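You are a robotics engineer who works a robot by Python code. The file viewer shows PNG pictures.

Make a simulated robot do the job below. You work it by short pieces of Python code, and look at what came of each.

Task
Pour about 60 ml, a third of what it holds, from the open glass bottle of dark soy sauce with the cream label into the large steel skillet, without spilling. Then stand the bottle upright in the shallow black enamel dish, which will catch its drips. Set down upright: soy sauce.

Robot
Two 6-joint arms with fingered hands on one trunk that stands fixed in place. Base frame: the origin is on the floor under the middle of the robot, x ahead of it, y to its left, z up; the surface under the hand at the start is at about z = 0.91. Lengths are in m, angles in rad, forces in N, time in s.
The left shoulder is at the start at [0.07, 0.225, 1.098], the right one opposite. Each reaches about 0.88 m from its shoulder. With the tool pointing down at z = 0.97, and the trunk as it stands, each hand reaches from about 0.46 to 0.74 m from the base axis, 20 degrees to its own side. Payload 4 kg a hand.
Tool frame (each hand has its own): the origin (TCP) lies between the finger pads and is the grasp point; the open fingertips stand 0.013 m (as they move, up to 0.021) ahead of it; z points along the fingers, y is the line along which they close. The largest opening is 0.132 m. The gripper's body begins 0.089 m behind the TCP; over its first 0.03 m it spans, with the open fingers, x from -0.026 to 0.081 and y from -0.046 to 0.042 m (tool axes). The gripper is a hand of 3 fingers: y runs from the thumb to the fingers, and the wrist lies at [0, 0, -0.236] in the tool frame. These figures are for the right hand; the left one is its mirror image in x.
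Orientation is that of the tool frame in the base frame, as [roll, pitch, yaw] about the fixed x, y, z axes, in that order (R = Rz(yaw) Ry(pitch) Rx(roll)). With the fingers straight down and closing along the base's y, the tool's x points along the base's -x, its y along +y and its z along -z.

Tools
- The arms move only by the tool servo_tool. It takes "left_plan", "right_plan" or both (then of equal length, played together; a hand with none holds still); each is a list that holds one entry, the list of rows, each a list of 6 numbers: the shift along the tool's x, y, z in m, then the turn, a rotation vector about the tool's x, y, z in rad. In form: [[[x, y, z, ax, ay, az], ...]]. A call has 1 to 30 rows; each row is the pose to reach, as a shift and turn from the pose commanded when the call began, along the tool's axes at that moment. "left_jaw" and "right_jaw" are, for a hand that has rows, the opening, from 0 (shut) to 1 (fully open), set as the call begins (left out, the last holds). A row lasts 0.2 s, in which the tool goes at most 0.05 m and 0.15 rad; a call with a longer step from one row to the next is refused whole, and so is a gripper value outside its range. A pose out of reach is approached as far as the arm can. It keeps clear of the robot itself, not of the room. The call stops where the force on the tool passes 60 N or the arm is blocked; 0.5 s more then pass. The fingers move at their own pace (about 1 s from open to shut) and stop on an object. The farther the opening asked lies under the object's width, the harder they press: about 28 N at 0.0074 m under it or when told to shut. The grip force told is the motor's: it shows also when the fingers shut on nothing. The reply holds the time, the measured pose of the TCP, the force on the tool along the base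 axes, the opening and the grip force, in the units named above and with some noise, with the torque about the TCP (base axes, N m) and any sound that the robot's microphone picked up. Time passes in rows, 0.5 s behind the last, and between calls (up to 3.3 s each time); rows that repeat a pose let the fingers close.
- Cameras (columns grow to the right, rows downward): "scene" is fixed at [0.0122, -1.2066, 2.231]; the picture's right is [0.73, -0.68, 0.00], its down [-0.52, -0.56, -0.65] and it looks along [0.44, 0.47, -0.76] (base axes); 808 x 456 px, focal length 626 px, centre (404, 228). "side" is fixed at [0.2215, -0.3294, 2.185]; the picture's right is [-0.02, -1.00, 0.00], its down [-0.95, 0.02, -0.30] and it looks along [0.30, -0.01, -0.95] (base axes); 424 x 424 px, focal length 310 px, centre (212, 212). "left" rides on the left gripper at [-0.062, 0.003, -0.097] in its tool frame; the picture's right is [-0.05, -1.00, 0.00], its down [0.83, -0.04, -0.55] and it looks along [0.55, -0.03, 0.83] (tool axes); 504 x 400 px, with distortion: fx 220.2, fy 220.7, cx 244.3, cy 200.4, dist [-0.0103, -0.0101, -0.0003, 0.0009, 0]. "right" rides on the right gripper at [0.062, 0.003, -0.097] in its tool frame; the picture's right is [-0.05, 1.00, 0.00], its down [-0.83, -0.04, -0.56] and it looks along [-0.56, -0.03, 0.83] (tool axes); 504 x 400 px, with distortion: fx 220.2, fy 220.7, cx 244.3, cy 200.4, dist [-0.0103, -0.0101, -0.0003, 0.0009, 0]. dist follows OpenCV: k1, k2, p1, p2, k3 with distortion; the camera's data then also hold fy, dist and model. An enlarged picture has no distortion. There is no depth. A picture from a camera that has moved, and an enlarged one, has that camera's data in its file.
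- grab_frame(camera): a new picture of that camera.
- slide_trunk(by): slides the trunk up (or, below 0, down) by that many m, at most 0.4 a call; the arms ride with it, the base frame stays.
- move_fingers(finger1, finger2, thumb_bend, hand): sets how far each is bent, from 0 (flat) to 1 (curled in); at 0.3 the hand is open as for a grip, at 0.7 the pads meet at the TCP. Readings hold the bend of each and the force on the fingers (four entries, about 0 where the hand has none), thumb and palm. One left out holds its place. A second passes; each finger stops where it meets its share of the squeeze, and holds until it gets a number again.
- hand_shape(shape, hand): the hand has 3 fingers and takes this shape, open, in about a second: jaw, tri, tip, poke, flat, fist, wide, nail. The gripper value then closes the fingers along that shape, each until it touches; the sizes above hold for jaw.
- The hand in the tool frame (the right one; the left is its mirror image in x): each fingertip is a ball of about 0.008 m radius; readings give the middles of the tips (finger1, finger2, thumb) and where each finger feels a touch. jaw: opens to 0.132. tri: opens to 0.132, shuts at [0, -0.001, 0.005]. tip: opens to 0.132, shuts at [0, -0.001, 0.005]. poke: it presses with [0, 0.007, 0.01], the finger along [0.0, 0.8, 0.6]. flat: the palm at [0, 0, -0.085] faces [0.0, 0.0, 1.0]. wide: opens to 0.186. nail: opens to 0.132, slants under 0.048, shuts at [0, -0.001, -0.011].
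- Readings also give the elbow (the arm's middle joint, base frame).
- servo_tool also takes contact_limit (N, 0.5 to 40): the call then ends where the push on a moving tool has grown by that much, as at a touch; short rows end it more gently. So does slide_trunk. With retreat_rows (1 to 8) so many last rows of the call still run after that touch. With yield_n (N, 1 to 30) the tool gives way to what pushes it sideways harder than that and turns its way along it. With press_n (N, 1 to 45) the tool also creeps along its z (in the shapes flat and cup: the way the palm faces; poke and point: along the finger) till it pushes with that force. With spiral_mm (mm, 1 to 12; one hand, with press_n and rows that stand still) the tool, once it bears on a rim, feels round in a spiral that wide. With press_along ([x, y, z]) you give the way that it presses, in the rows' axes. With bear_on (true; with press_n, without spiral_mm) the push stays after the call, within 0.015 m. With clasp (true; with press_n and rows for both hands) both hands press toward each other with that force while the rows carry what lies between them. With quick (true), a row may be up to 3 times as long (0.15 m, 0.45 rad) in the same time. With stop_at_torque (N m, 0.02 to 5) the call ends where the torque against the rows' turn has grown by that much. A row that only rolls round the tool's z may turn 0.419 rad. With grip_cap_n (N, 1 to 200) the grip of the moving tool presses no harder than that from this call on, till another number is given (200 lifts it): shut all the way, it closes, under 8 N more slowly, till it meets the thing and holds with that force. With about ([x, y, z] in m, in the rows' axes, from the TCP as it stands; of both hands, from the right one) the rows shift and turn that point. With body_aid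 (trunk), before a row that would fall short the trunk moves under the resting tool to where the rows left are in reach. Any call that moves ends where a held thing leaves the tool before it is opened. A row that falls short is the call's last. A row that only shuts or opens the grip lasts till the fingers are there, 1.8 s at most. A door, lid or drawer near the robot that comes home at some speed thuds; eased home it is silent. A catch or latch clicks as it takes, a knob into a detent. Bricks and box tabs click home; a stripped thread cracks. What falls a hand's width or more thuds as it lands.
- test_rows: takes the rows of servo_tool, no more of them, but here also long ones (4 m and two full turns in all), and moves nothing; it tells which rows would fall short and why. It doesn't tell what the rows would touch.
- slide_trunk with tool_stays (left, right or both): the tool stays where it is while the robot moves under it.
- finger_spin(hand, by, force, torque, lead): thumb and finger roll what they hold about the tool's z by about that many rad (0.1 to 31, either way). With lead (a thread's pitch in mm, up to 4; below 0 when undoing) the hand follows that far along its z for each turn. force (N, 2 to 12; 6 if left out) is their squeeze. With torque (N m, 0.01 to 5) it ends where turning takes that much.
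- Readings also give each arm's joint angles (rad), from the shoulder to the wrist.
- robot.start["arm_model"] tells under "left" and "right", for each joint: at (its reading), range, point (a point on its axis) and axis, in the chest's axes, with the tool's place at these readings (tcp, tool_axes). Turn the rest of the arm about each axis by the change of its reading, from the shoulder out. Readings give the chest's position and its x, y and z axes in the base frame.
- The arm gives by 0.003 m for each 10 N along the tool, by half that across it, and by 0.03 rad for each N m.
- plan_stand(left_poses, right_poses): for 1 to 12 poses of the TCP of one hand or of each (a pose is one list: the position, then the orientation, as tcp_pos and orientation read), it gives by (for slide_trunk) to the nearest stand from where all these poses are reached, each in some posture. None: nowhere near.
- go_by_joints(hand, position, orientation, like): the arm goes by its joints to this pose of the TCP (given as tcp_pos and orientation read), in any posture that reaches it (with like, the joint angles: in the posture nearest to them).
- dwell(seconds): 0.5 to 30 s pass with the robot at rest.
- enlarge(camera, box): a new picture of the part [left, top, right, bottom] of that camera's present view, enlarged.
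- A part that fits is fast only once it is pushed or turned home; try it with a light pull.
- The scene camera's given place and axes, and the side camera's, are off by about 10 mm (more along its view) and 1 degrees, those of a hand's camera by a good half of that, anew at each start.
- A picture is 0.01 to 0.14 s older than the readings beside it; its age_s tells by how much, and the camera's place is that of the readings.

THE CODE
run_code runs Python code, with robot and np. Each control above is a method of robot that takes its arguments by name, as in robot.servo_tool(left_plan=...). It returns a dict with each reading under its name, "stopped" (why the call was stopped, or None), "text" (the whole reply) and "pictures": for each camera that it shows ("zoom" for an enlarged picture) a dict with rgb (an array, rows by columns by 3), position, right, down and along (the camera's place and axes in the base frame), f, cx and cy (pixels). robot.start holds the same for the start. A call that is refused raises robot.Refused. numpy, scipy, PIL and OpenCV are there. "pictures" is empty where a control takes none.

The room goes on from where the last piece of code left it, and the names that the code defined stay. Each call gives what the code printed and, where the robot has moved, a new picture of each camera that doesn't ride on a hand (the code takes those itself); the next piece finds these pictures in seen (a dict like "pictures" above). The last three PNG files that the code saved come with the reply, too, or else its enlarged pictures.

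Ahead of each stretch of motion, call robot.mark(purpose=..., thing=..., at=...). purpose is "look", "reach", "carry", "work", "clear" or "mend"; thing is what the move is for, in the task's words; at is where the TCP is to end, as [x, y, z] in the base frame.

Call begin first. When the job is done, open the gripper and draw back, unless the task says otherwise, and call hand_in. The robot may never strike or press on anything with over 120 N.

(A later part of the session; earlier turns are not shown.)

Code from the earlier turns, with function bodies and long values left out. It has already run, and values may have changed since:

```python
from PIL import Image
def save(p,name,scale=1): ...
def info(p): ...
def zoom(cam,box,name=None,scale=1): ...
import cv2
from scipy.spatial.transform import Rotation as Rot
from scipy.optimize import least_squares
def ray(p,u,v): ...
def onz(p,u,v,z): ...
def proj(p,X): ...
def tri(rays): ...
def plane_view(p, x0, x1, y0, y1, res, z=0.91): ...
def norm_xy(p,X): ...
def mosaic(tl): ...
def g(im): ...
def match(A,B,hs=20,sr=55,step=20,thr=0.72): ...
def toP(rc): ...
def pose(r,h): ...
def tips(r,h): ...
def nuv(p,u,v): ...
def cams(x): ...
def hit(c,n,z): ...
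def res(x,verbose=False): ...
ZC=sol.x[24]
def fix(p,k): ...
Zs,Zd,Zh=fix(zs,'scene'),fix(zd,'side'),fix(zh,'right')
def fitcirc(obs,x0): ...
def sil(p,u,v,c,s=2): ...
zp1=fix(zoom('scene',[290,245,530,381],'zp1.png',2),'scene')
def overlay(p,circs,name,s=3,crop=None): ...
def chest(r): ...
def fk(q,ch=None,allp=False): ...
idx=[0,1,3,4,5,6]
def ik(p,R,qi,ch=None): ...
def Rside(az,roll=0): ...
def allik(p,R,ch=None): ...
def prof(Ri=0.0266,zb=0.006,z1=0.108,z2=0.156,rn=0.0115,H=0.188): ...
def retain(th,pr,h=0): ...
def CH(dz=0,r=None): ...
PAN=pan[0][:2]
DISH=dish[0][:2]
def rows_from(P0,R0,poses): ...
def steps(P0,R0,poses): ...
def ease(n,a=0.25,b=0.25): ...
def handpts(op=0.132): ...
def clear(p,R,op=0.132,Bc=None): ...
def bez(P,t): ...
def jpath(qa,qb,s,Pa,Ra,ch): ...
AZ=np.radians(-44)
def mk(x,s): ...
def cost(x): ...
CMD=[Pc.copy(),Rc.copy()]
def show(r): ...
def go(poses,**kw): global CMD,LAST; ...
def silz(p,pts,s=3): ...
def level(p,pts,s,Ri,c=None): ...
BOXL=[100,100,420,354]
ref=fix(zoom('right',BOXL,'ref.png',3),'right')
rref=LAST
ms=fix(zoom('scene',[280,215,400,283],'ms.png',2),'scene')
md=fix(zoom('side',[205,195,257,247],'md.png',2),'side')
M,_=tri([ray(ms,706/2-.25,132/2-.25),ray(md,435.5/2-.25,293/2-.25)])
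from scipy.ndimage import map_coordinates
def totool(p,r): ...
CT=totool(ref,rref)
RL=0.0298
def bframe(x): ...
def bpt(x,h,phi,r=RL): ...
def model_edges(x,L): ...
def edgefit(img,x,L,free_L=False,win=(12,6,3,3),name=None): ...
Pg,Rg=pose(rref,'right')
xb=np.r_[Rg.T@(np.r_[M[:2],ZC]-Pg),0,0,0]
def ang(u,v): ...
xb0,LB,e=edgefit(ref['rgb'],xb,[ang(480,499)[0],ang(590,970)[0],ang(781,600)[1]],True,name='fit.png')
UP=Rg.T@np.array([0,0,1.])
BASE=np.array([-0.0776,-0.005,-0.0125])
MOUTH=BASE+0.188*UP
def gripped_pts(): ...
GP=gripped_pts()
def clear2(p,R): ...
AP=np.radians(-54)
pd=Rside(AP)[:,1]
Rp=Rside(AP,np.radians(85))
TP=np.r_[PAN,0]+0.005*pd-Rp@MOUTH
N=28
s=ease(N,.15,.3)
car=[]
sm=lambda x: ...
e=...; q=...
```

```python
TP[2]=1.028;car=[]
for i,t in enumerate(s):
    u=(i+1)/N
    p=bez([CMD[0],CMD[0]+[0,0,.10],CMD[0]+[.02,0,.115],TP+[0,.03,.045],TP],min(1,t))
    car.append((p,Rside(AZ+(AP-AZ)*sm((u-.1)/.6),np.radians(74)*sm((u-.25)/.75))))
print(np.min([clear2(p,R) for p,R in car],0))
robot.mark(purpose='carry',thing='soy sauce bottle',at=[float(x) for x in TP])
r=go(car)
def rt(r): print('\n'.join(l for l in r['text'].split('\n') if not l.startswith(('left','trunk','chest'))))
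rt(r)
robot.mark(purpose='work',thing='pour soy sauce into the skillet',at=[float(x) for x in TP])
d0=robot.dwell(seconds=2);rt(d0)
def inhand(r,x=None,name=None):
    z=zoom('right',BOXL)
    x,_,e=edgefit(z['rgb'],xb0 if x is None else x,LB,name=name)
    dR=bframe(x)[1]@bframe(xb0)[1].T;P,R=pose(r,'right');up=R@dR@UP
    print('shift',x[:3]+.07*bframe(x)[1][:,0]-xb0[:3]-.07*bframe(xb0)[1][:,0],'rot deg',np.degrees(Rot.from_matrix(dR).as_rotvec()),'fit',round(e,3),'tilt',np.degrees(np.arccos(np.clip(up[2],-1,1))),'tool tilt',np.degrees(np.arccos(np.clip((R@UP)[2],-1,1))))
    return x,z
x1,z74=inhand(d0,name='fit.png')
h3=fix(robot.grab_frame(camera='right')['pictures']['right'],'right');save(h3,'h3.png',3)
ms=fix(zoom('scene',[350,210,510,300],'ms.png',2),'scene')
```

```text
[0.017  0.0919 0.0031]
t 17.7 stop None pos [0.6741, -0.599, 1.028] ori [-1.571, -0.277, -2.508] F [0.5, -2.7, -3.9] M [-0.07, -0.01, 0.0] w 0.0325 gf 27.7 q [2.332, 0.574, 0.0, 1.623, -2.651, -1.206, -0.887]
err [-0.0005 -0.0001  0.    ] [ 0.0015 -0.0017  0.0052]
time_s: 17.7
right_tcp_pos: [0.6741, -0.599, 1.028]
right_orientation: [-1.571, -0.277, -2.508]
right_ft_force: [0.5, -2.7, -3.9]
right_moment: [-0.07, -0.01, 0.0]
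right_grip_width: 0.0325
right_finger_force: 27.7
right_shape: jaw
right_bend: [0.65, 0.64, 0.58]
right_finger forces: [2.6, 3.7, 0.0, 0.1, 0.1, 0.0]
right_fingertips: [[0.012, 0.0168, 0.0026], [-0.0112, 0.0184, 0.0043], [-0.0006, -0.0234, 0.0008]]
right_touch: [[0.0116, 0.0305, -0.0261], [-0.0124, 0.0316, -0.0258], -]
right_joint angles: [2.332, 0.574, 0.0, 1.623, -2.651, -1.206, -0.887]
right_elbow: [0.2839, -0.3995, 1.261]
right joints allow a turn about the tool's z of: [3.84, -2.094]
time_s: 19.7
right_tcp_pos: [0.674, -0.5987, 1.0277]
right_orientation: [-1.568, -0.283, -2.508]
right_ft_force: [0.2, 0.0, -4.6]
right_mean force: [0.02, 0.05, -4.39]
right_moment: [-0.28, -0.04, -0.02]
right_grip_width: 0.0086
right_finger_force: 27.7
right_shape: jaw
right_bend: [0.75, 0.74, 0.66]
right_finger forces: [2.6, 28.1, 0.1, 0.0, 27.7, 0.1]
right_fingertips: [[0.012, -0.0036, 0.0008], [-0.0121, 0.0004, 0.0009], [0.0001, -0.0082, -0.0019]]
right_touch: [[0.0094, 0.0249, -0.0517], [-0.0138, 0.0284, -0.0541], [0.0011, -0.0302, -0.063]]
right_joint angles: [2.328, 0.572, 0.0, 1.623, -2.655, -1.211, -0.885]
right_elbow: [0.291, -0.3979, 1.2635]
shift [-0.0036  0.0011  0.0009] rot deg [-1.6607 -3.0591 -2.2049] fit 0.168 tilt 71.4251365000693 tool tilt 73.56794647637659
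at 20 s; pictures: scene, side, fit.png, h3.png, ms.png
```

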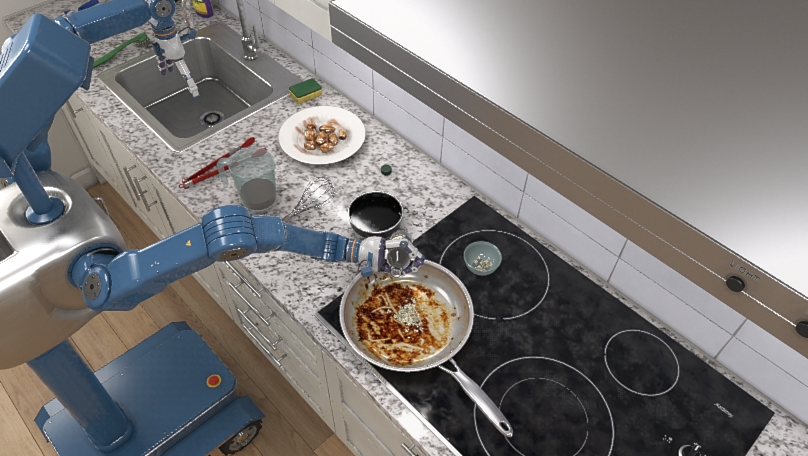

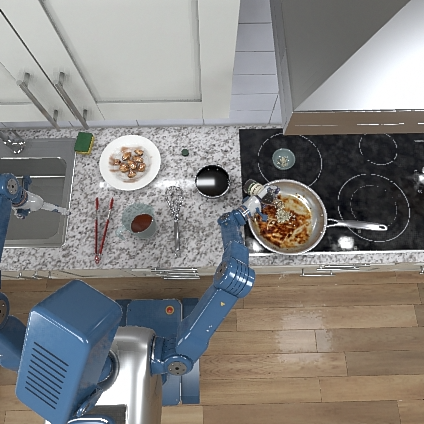

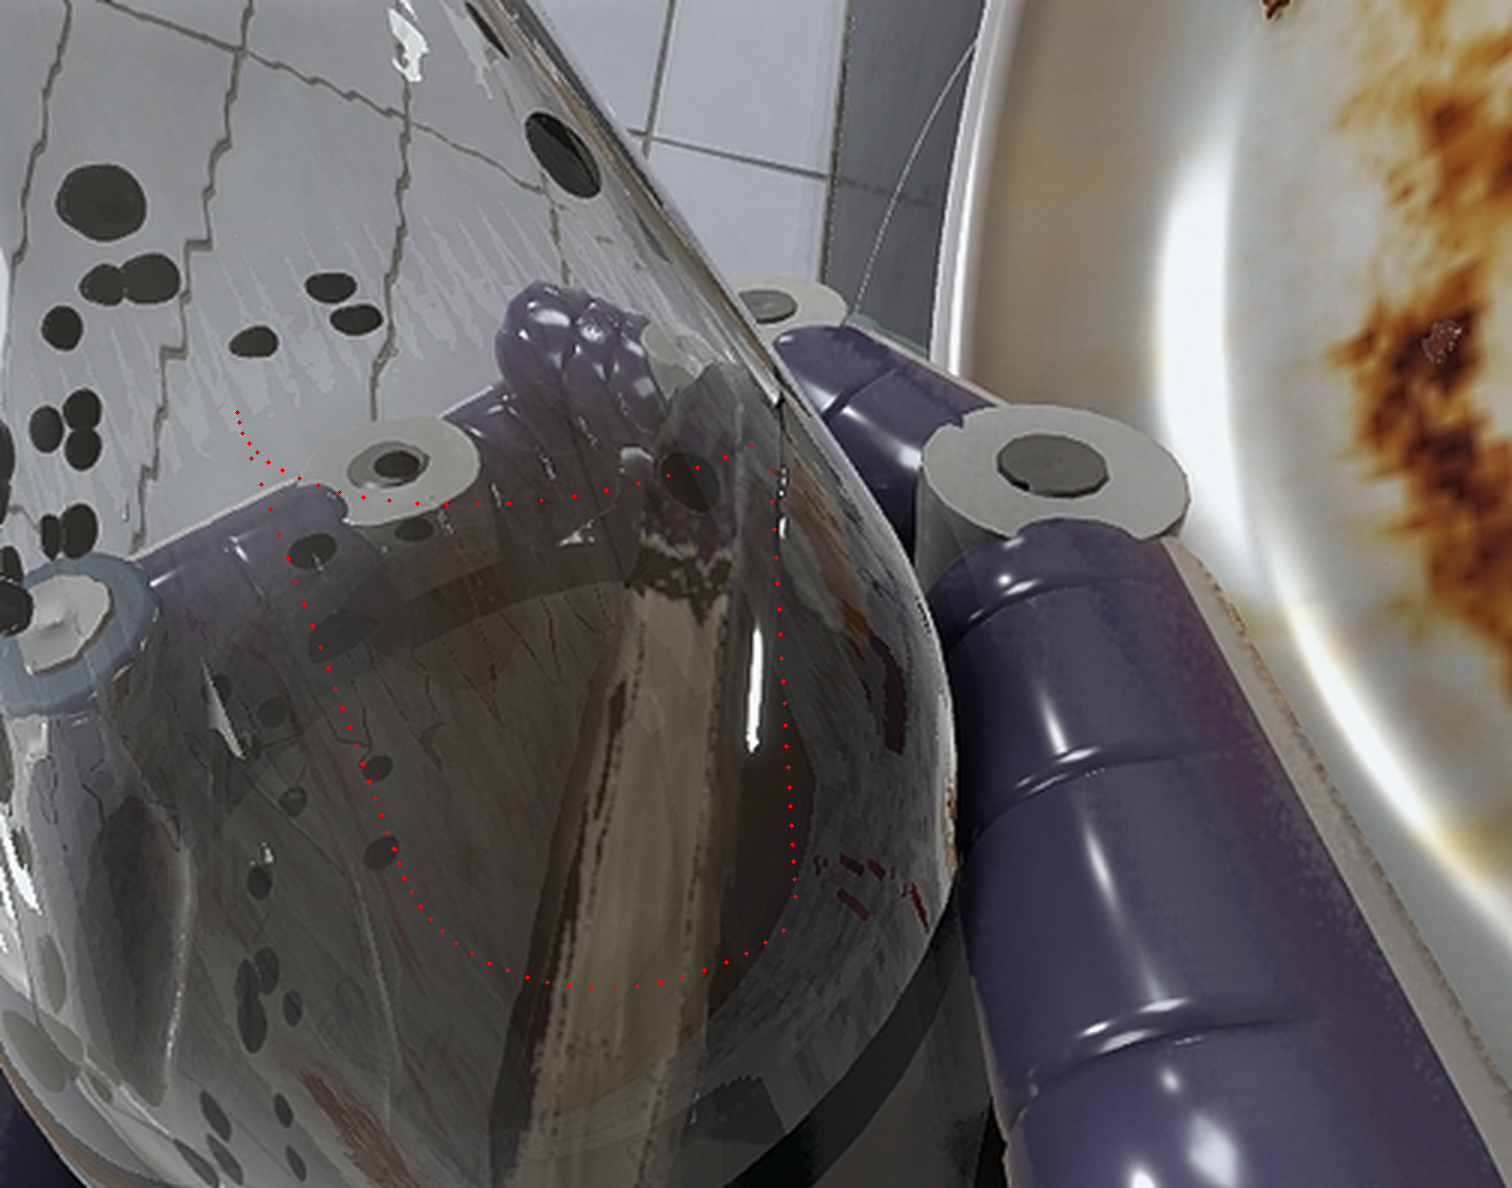

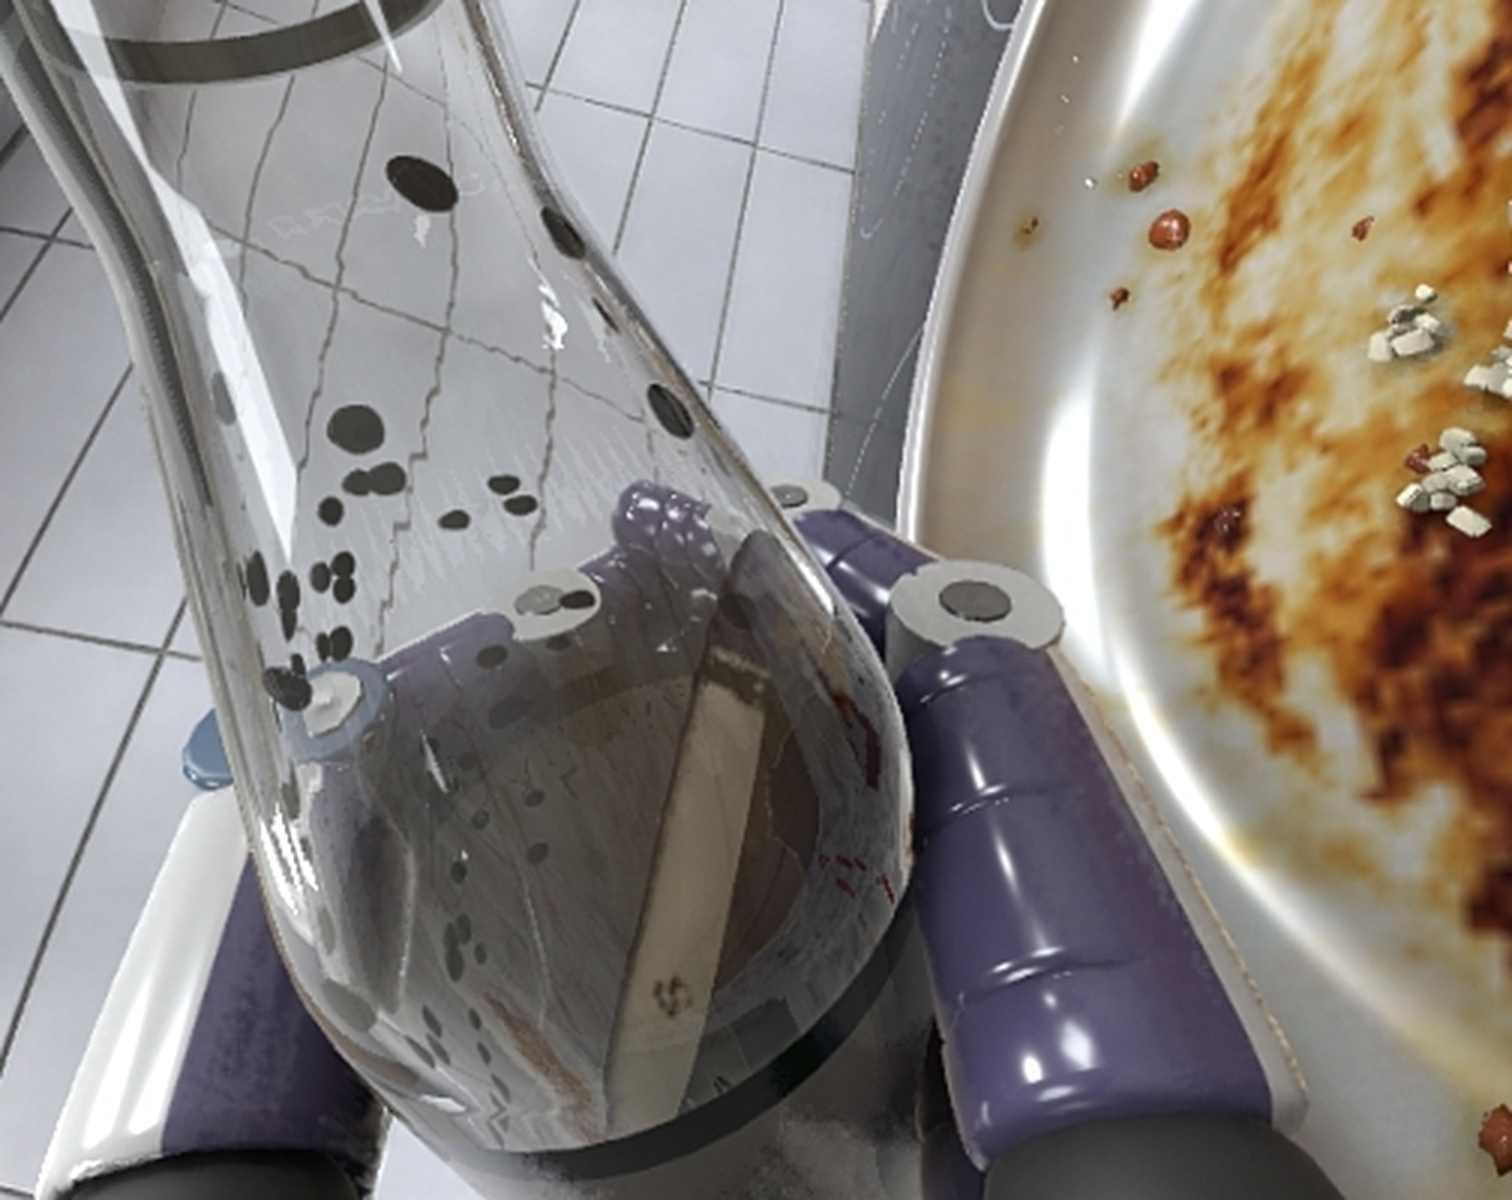

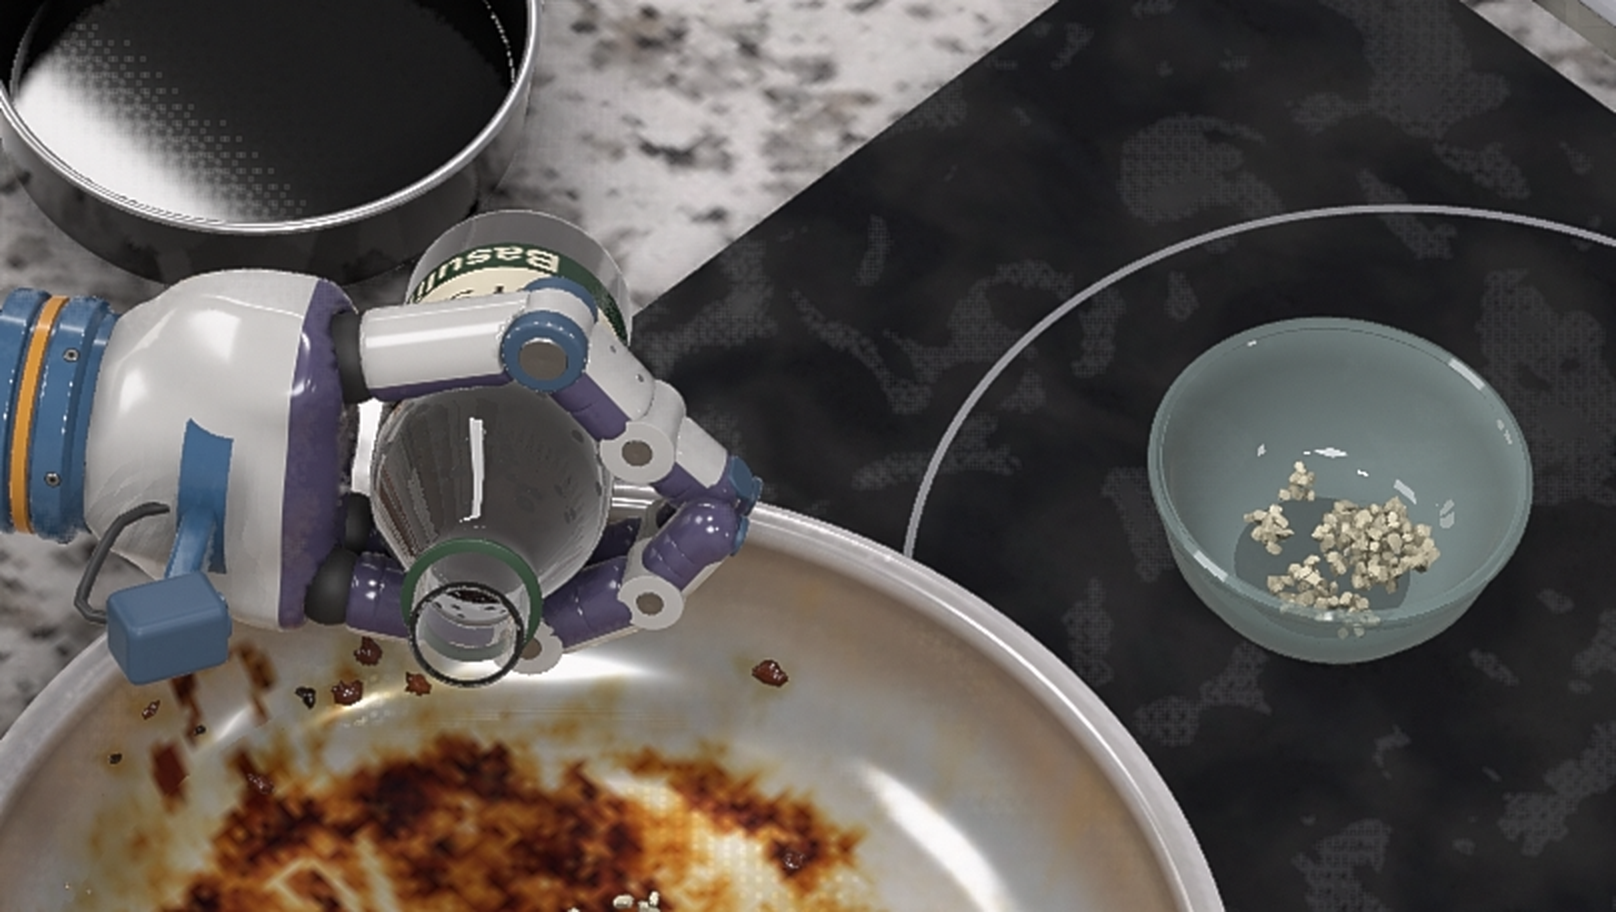

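```python
md=fix(zoom('side',[232,170,292,230],'md.png',3),'side')
ms2=fix(zoom('scene',[345,222,455,284],'ms2.png',2),'scene')
sp=fix(zoom('scene',[280,215,560,373],'sp.png',2),'scene')
```

```text
at 20 s; pictures: md.png, ms2.png, sp.png
```

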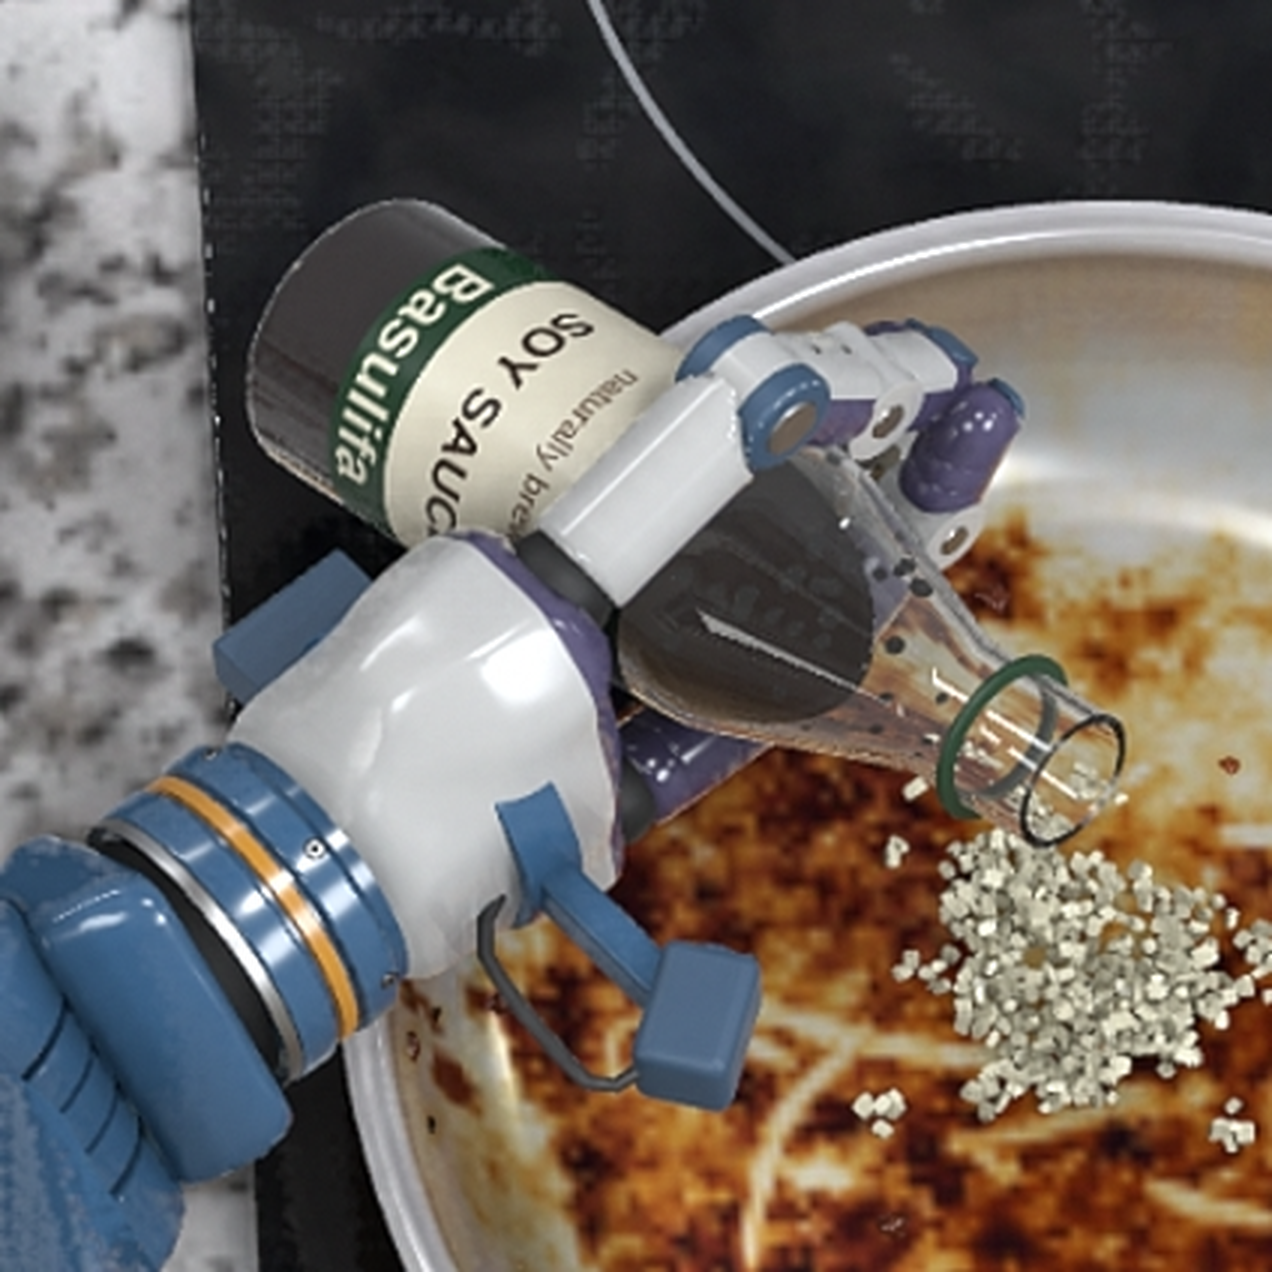

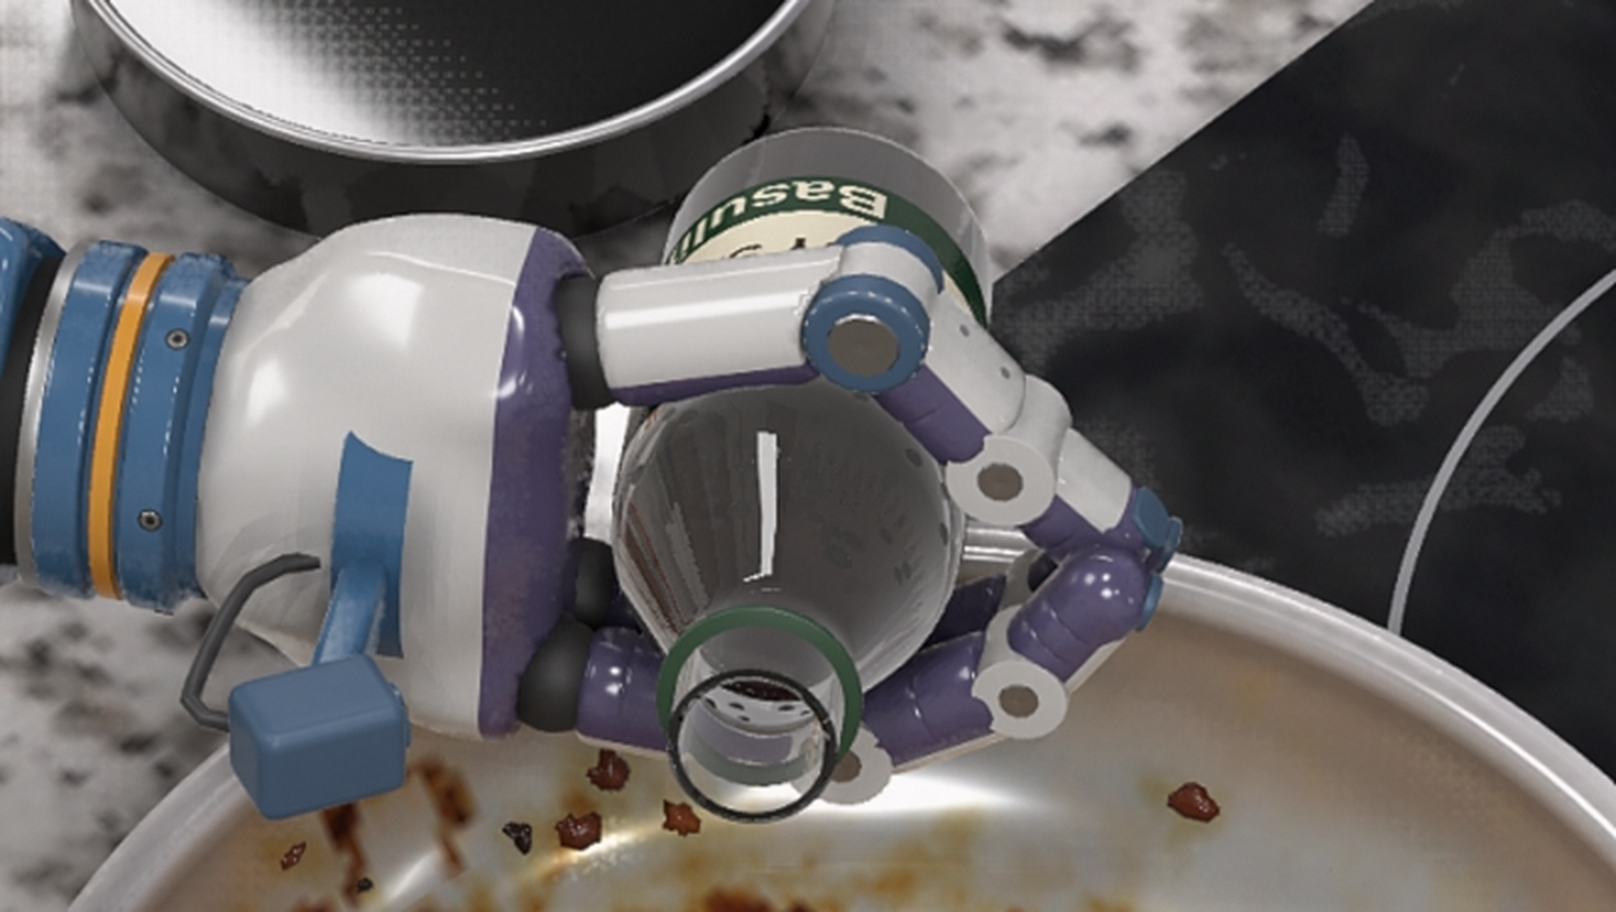

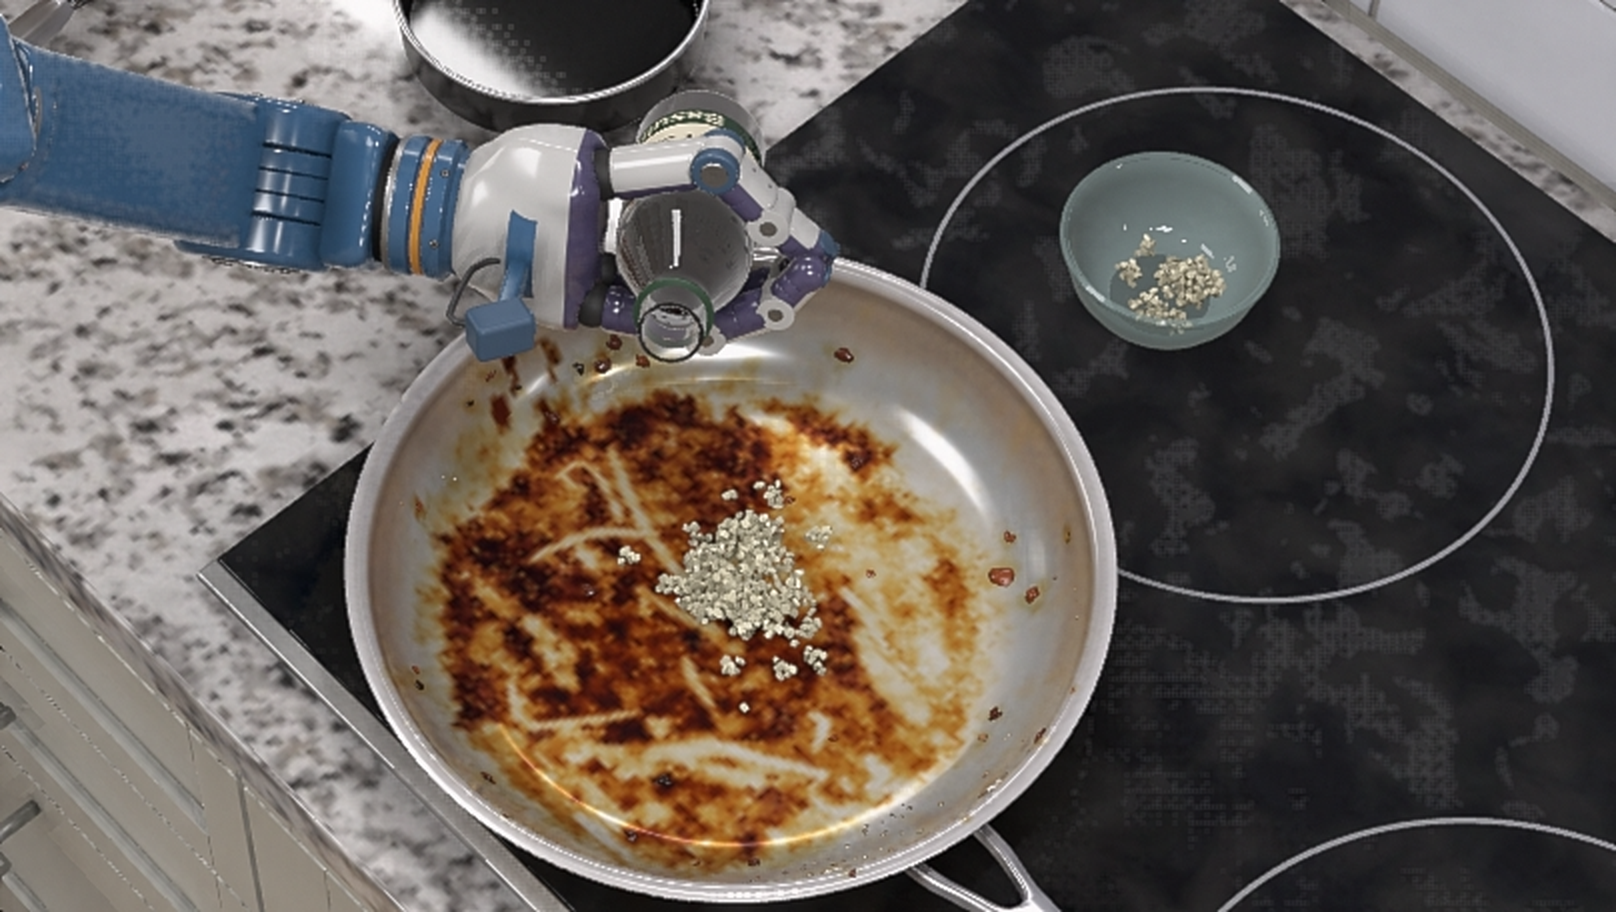

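```python
def axis_frame(u):
    u=u/np.linalg.norm(u);a=np.cross(u,[0.3,0.2,1.]);a/=np.linalg.norm(a);return u,a,np.cross(u,a)
tt=np.linspace(0,2*np.pi,721)
def circ3(o,u,h,r,t=tt):
    u,a,b=axis_frame(u);return o+h*u+r*(np.outer(np.cos(t),a)+np.outer(np.sin(t),b))
def dist2d(p,C,pts,s):
    uv=proj(p,C);q=(np.array(pts,float)+.5)/s-.5;out=[]
    for w in q:
        i=np.argmin(((uv[:-1]-w)**2).sum(1));t=uv[i+1]-uv[i-1 if i else -2];n=np.array([t[1],-t[0]])/np.linalg.norm(t);out.append((w-uv[i])@n)
    return np.array(out)*np.linalg.norm(C[0]-p['position'])/p['f']*1000
def fitbottle(obs,o0,u0):
    u0,a,b=axis_frame(np.array(u0,float))
    def un(x): u=u0+x[3]*a+x[4]*b;return x[:3],u/np.linalg.norm(u)
    def f(x):
        o,u=un(x);return np.concatenate([w*dist2d(p,circ3(o,u,h,r),pts,s) for p,s,h,r,w,pts in obs])
    so=least_squares(f,np.r_[o0,0,0],x_scale=[.001]*3+[.01]*2,diff_step=None);return (*un(so.x),np.round(so.fun,1))
Mn,e=tri([ray(md,1073/3-.33,780/3-.33),ray(ms2,752/2-.25,747/2-.25)]);print('mouth',Mn,e)
P1,R1=pose(d0,'right')
u0=R1@np.array([1,-.15,-.1])
obs=[(md,3,.1882,.0136,1,[(1098,713),(1126,745),(1100,808),(1045,847),(1019,815),(1048,750)]),
(ms2,2,.1882,.0136,1,[(668,745),(752,669),(837,747),(752,825)]),
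(md,3,.001,.0288,.5,[(247,400),(258,335),(300,262),(355,213),(400,198),(440,207),(262,448)]),
(ms2,2,.001,.0288,.5,[(690,190),(750,143),(825,127),(900,147),(965,200),(990,255)]),
(md,3,.037,.0295,.5,[(384,470),(388,440),(410,385),(450,335),(500,295),(540,281),(575,287),(392,530)]),
(ms2,2,.037,.0295,.5,[(700,248),(750,220),(810,209),(850,214),(960,290)])]
o,u,e=fitbottle(obs,Mn-.188*u0/np.linalg.norm(u0),u0);print(o,u,e,'tilt',np.degrees(np.arccos(u[2])),'mouth',o+.188*u)
print('in tool base',R1.T@(o-P1),'axis',R1.T@u,'mouth',R1.T@(o+.188*u-P1))
def ovb(p,o,u,name,s=3,circs=((.1882,.0136),(.1705,.0168),(.102,.0297),(.037,.0297),(.001,.029)),extra=None):
    im=np.array(Image.fromarray(p['rgb']).resize((p['rgb'].shape[1]*s,p['rgb'].shape[0]*s),Image.LANCZOS))
    Cs=[(circ3(o,u,h,r,tt[::8]),(255,0,0)) for h,r in circs]+(extra or [])
    for C,col in Cs:
        ok=(C-p['position'])@p['along']>0.005
        for a,b in (proj(p,C[ok])+.5)*s-.5:
            if abs(a)<1e4 and abs(b)<1e4: cv2.circle(im,(int(round(a)),int(round(b))),2,col,-1)
    Image.fromarray(im).save(name)
ovb(md,o,u,'o1.png');ovb(ms2,o,u,'o2.png',2);ovb(h3,o,u,'o3.png')
```

```text
mouth [ 0.5866 -0.6079  1.073 ] [np.float64(6.328352612849281e-05), np.float64(6.328352612863884e-05)]
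[ 0.7091 -0.4979  0.9847] [-0.6551 -0.5859  0.4771] [-0.1  0.8  0.7  0.3 -0.7 -0.3  0.6  0.3 -0.  -0.2 -0.   0.   0.1 -0.1
 -0.1 -0.2 -0.2 -0.9 -0.8 -0.8 -0.4 -0.2 -0.   1.2  1.2  1.2  1.4  1.2
  0.8  0.   0.4 -0.1 -0.  -0.   0.1  0.3] tilt 61.50687000643195 mouth [ 0.586  -0.6081  1.0744]
in tool base [-0.0965  0.0166 -0.0604] axis [ 0.9732 -0.2136  0.0849] mouth [ 0.0865 -0.0236 -0.0445]
at 20 s; pictures: o1.png, o2.png, o3.png
```

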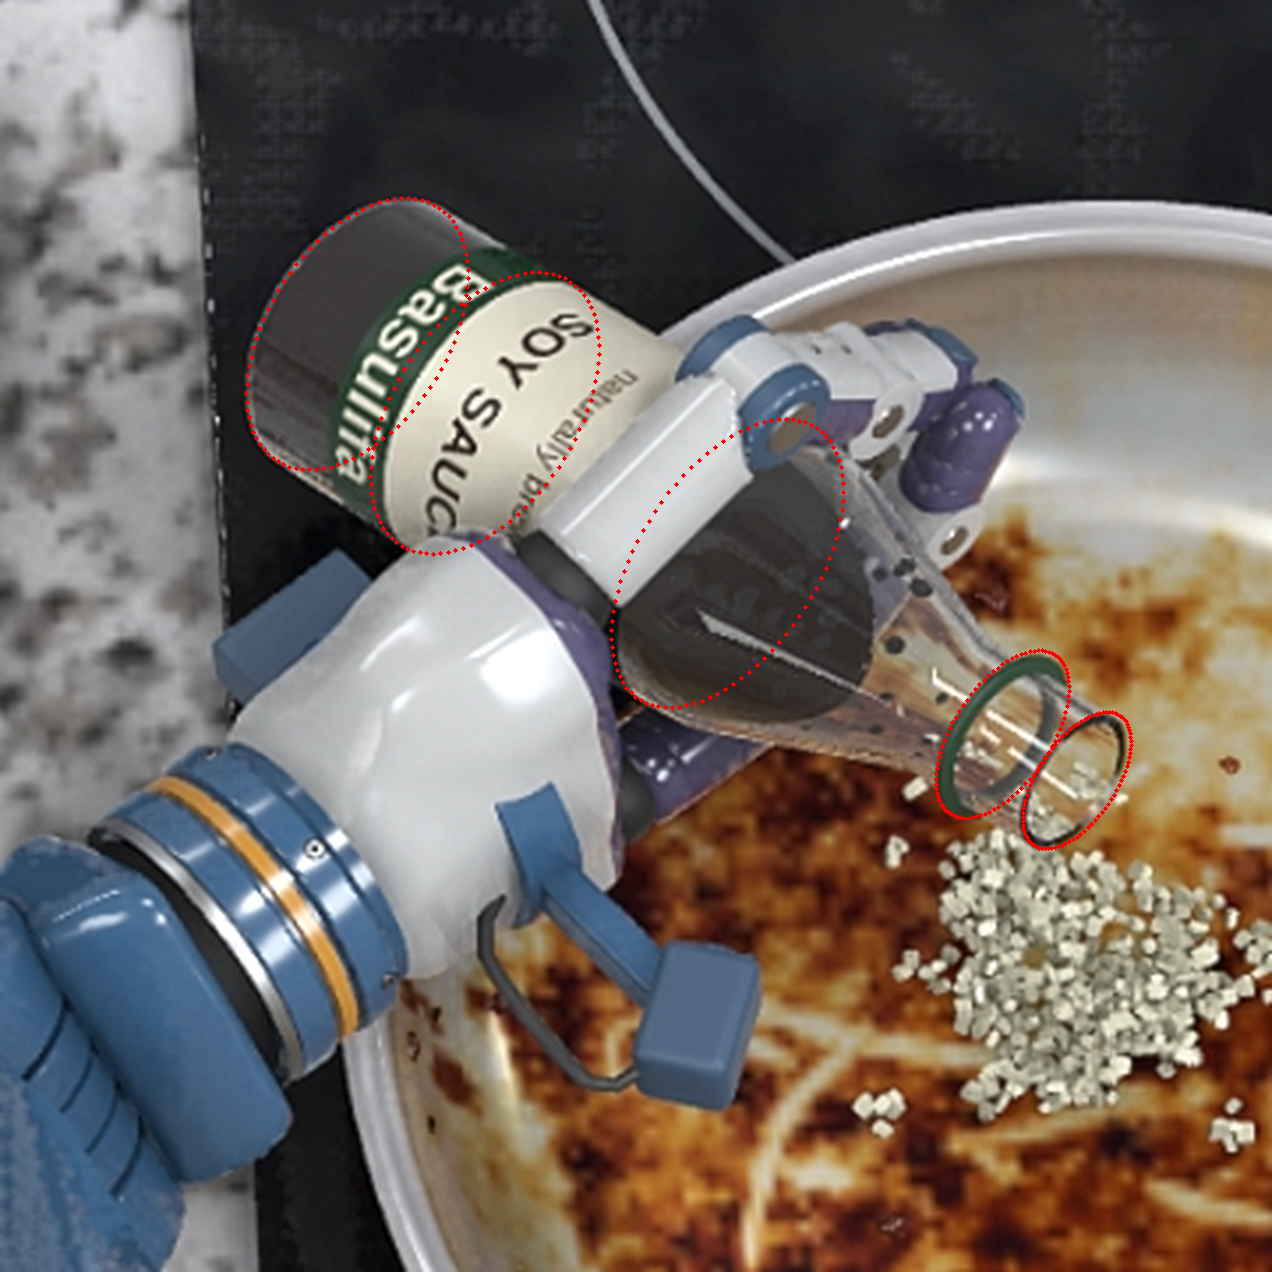

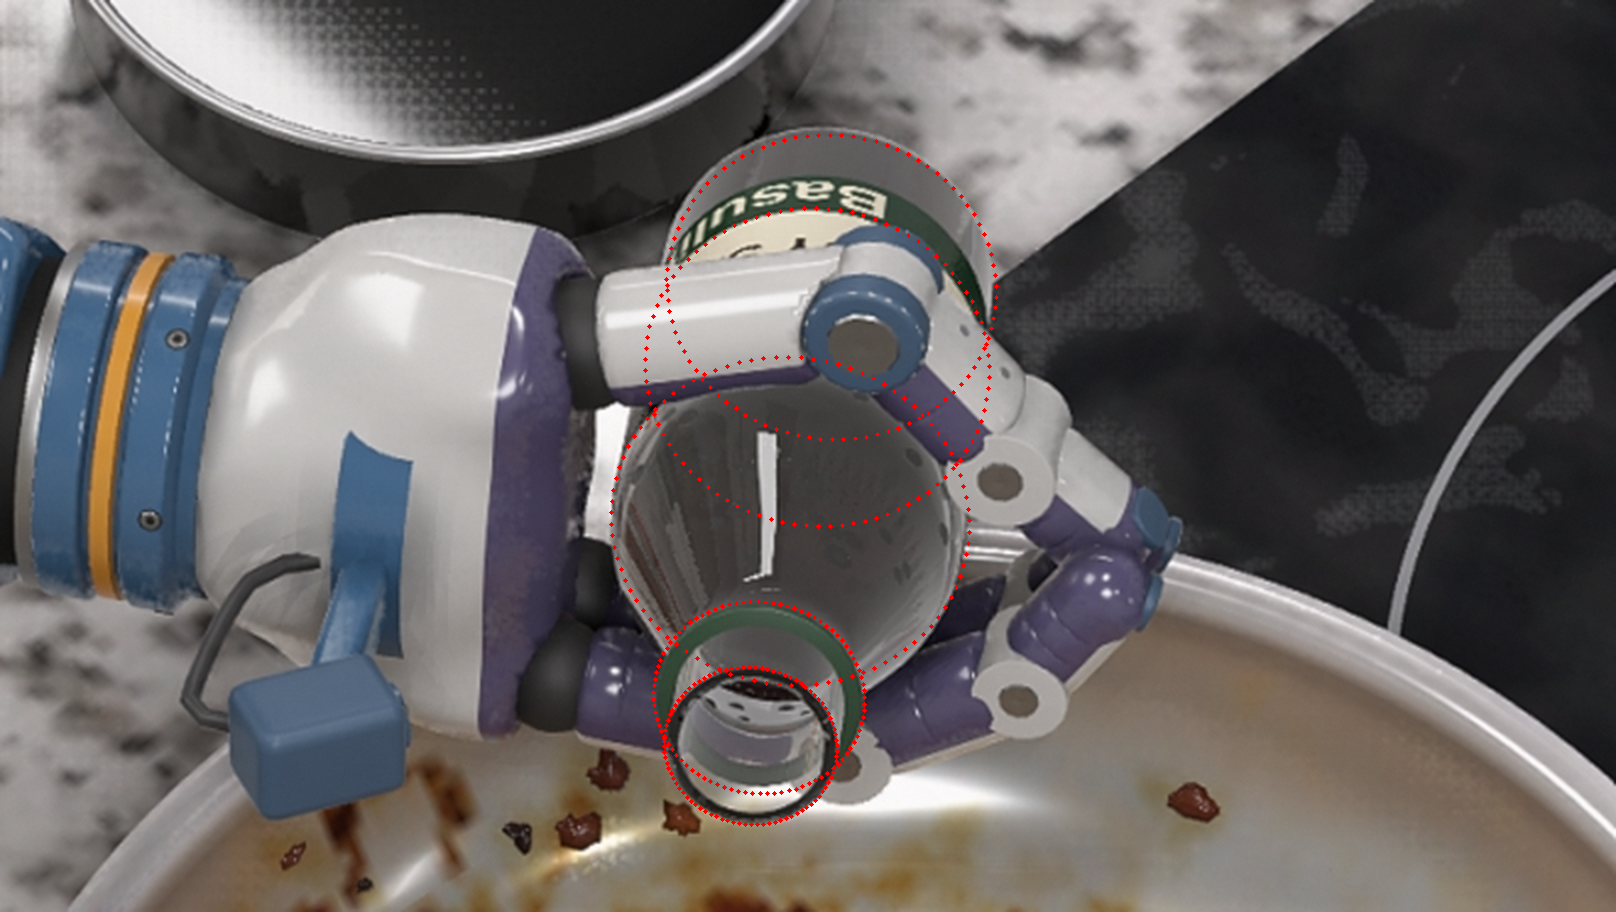

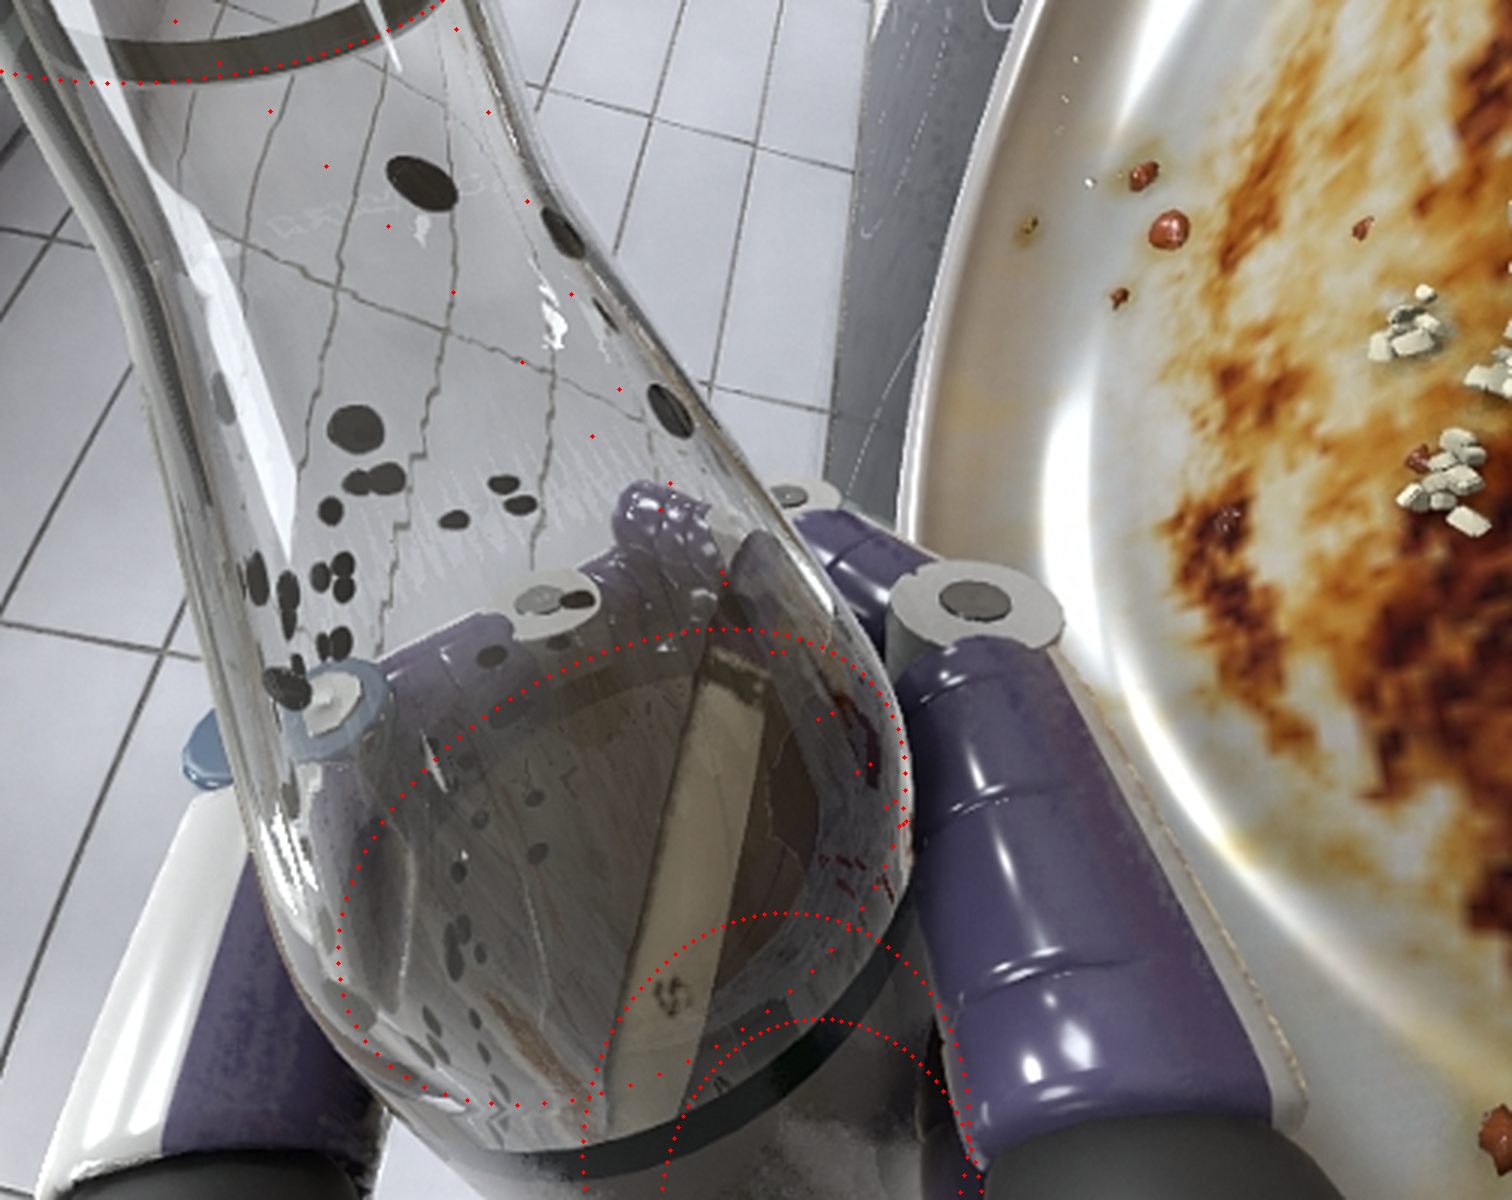

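```python
def rimgap(o,u):
    C=np.c_[PAN[0]+.159*np.cos(tt),PAN[1]+.159*np.sin(tt),np.full(len(tt),.964)]-o
    h=C@u;d=np.linalg.norm(C-np.outer(np.clip(h,0,.11),u),axis=1);i=d.argmin();return d[i]-.0297-.002,h[i]
print('gap to rim',rimgap(o,u))
pa_=fix(zoom('scene',[290,245,530,381]),'scene')
def shift(a,b,box):
    A=cv2.cvtColor(a['rgb'],cv2.COLOR_RGB2GRAY).astype(np.float32)[box[1]:box[3],box[0]:box[2]];Bq=cv2.cvtColor(b['rgb'],cv2.COLOR_RGB2GRAY).astype(np.float32)[box[1]:box[3],box[0]:box[2]]
    return np.round(cv2.phaseCorrelate(A,Bq,cv2.createHanningWindow(A.shape[::-1],cv2.CV_32F))[0],2)
print('pan shift px',shift(zp1,pa_,(250,200,560,420)))
d1=robot.dwell(seconds=3);rt(d1)
md_b=fix(zoom('side',[232,170,292,230]),'side');ms_b=fix(zoom('scene',[345,222,455,284]),'scene')
h4=fix(robot.grab_frame(camera='right')['pictures']['right'],'right')
print('side mouth',shift(md,md_b,(305,210,385,290)),'base',shift(md,md_b,(85,70,205,170)),'hand',shift(md,md_b,(40,240,160,360)))
print('scene mouth',shift(ms2,ms_b,(320,295,440,420)),'base',shift(ms2,ms_b,(340,55,500,115)),'hand',shift(ms2,ms_b,(10,110,130,310)))
Image.fromarray(np.hstack([h3['rgb'],h4['rgb'],np.clip(128+2*(h4['rgb'].astype(int)-h3['rgb']),0,255).astype(np.uint8)])).save('cmp.png')
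```

```text
gap to rim (np.float64(0.005161649520170944), np.float64(0.024411487401106984))
pan shift px [-0.02  0.49]
time_s: 23.2
right_tcp_pos: [0.674, -0.5987, 1.0277]
right_orientation: [-1.568, -0.283, -2.508]
right_ft_force: [-0.4, 0.3, -3.7]
right_mean force: [-0.16, 0.03, -4.26]
right_moment: [-0.3, -0.04, 0.0]
right_grip_width: 0.0086
right_finger_force: 28.1
right_shape: jaw
right_bend: [0.75, 0.74, 0.66]
right_finger forces: [2.6, 28.2, 0.0, 0.1, 27.7, 0.0]
right_fingertips: [[0.012, -0.0036, 0.0008], [-0.0121, 0.0004, 0.0009], [0.0001, -0.0082, -0.0019]]
right_touch: [[0.0101, 0.024, -0.0517], [-0.0132, 0.029, -0.0542], [0.0009, -0.0302, -0.0628]]
right_joint angles: [2.328, 0.572, 0.0, 1.623, -2.655, -1.211, -0.885]
right_elbow: [0.291, -0.3979, 1.2635]
side mouth [ 0.03 -0.03] base [-0.02 -0.03] hand [-0.02 -0.03]
scene mouth [-0.03  0.56] base [-0.01 -0.11] hand [ 0.04 -0.01]
at 23 s; pictures: scene, side, cmp.png
```

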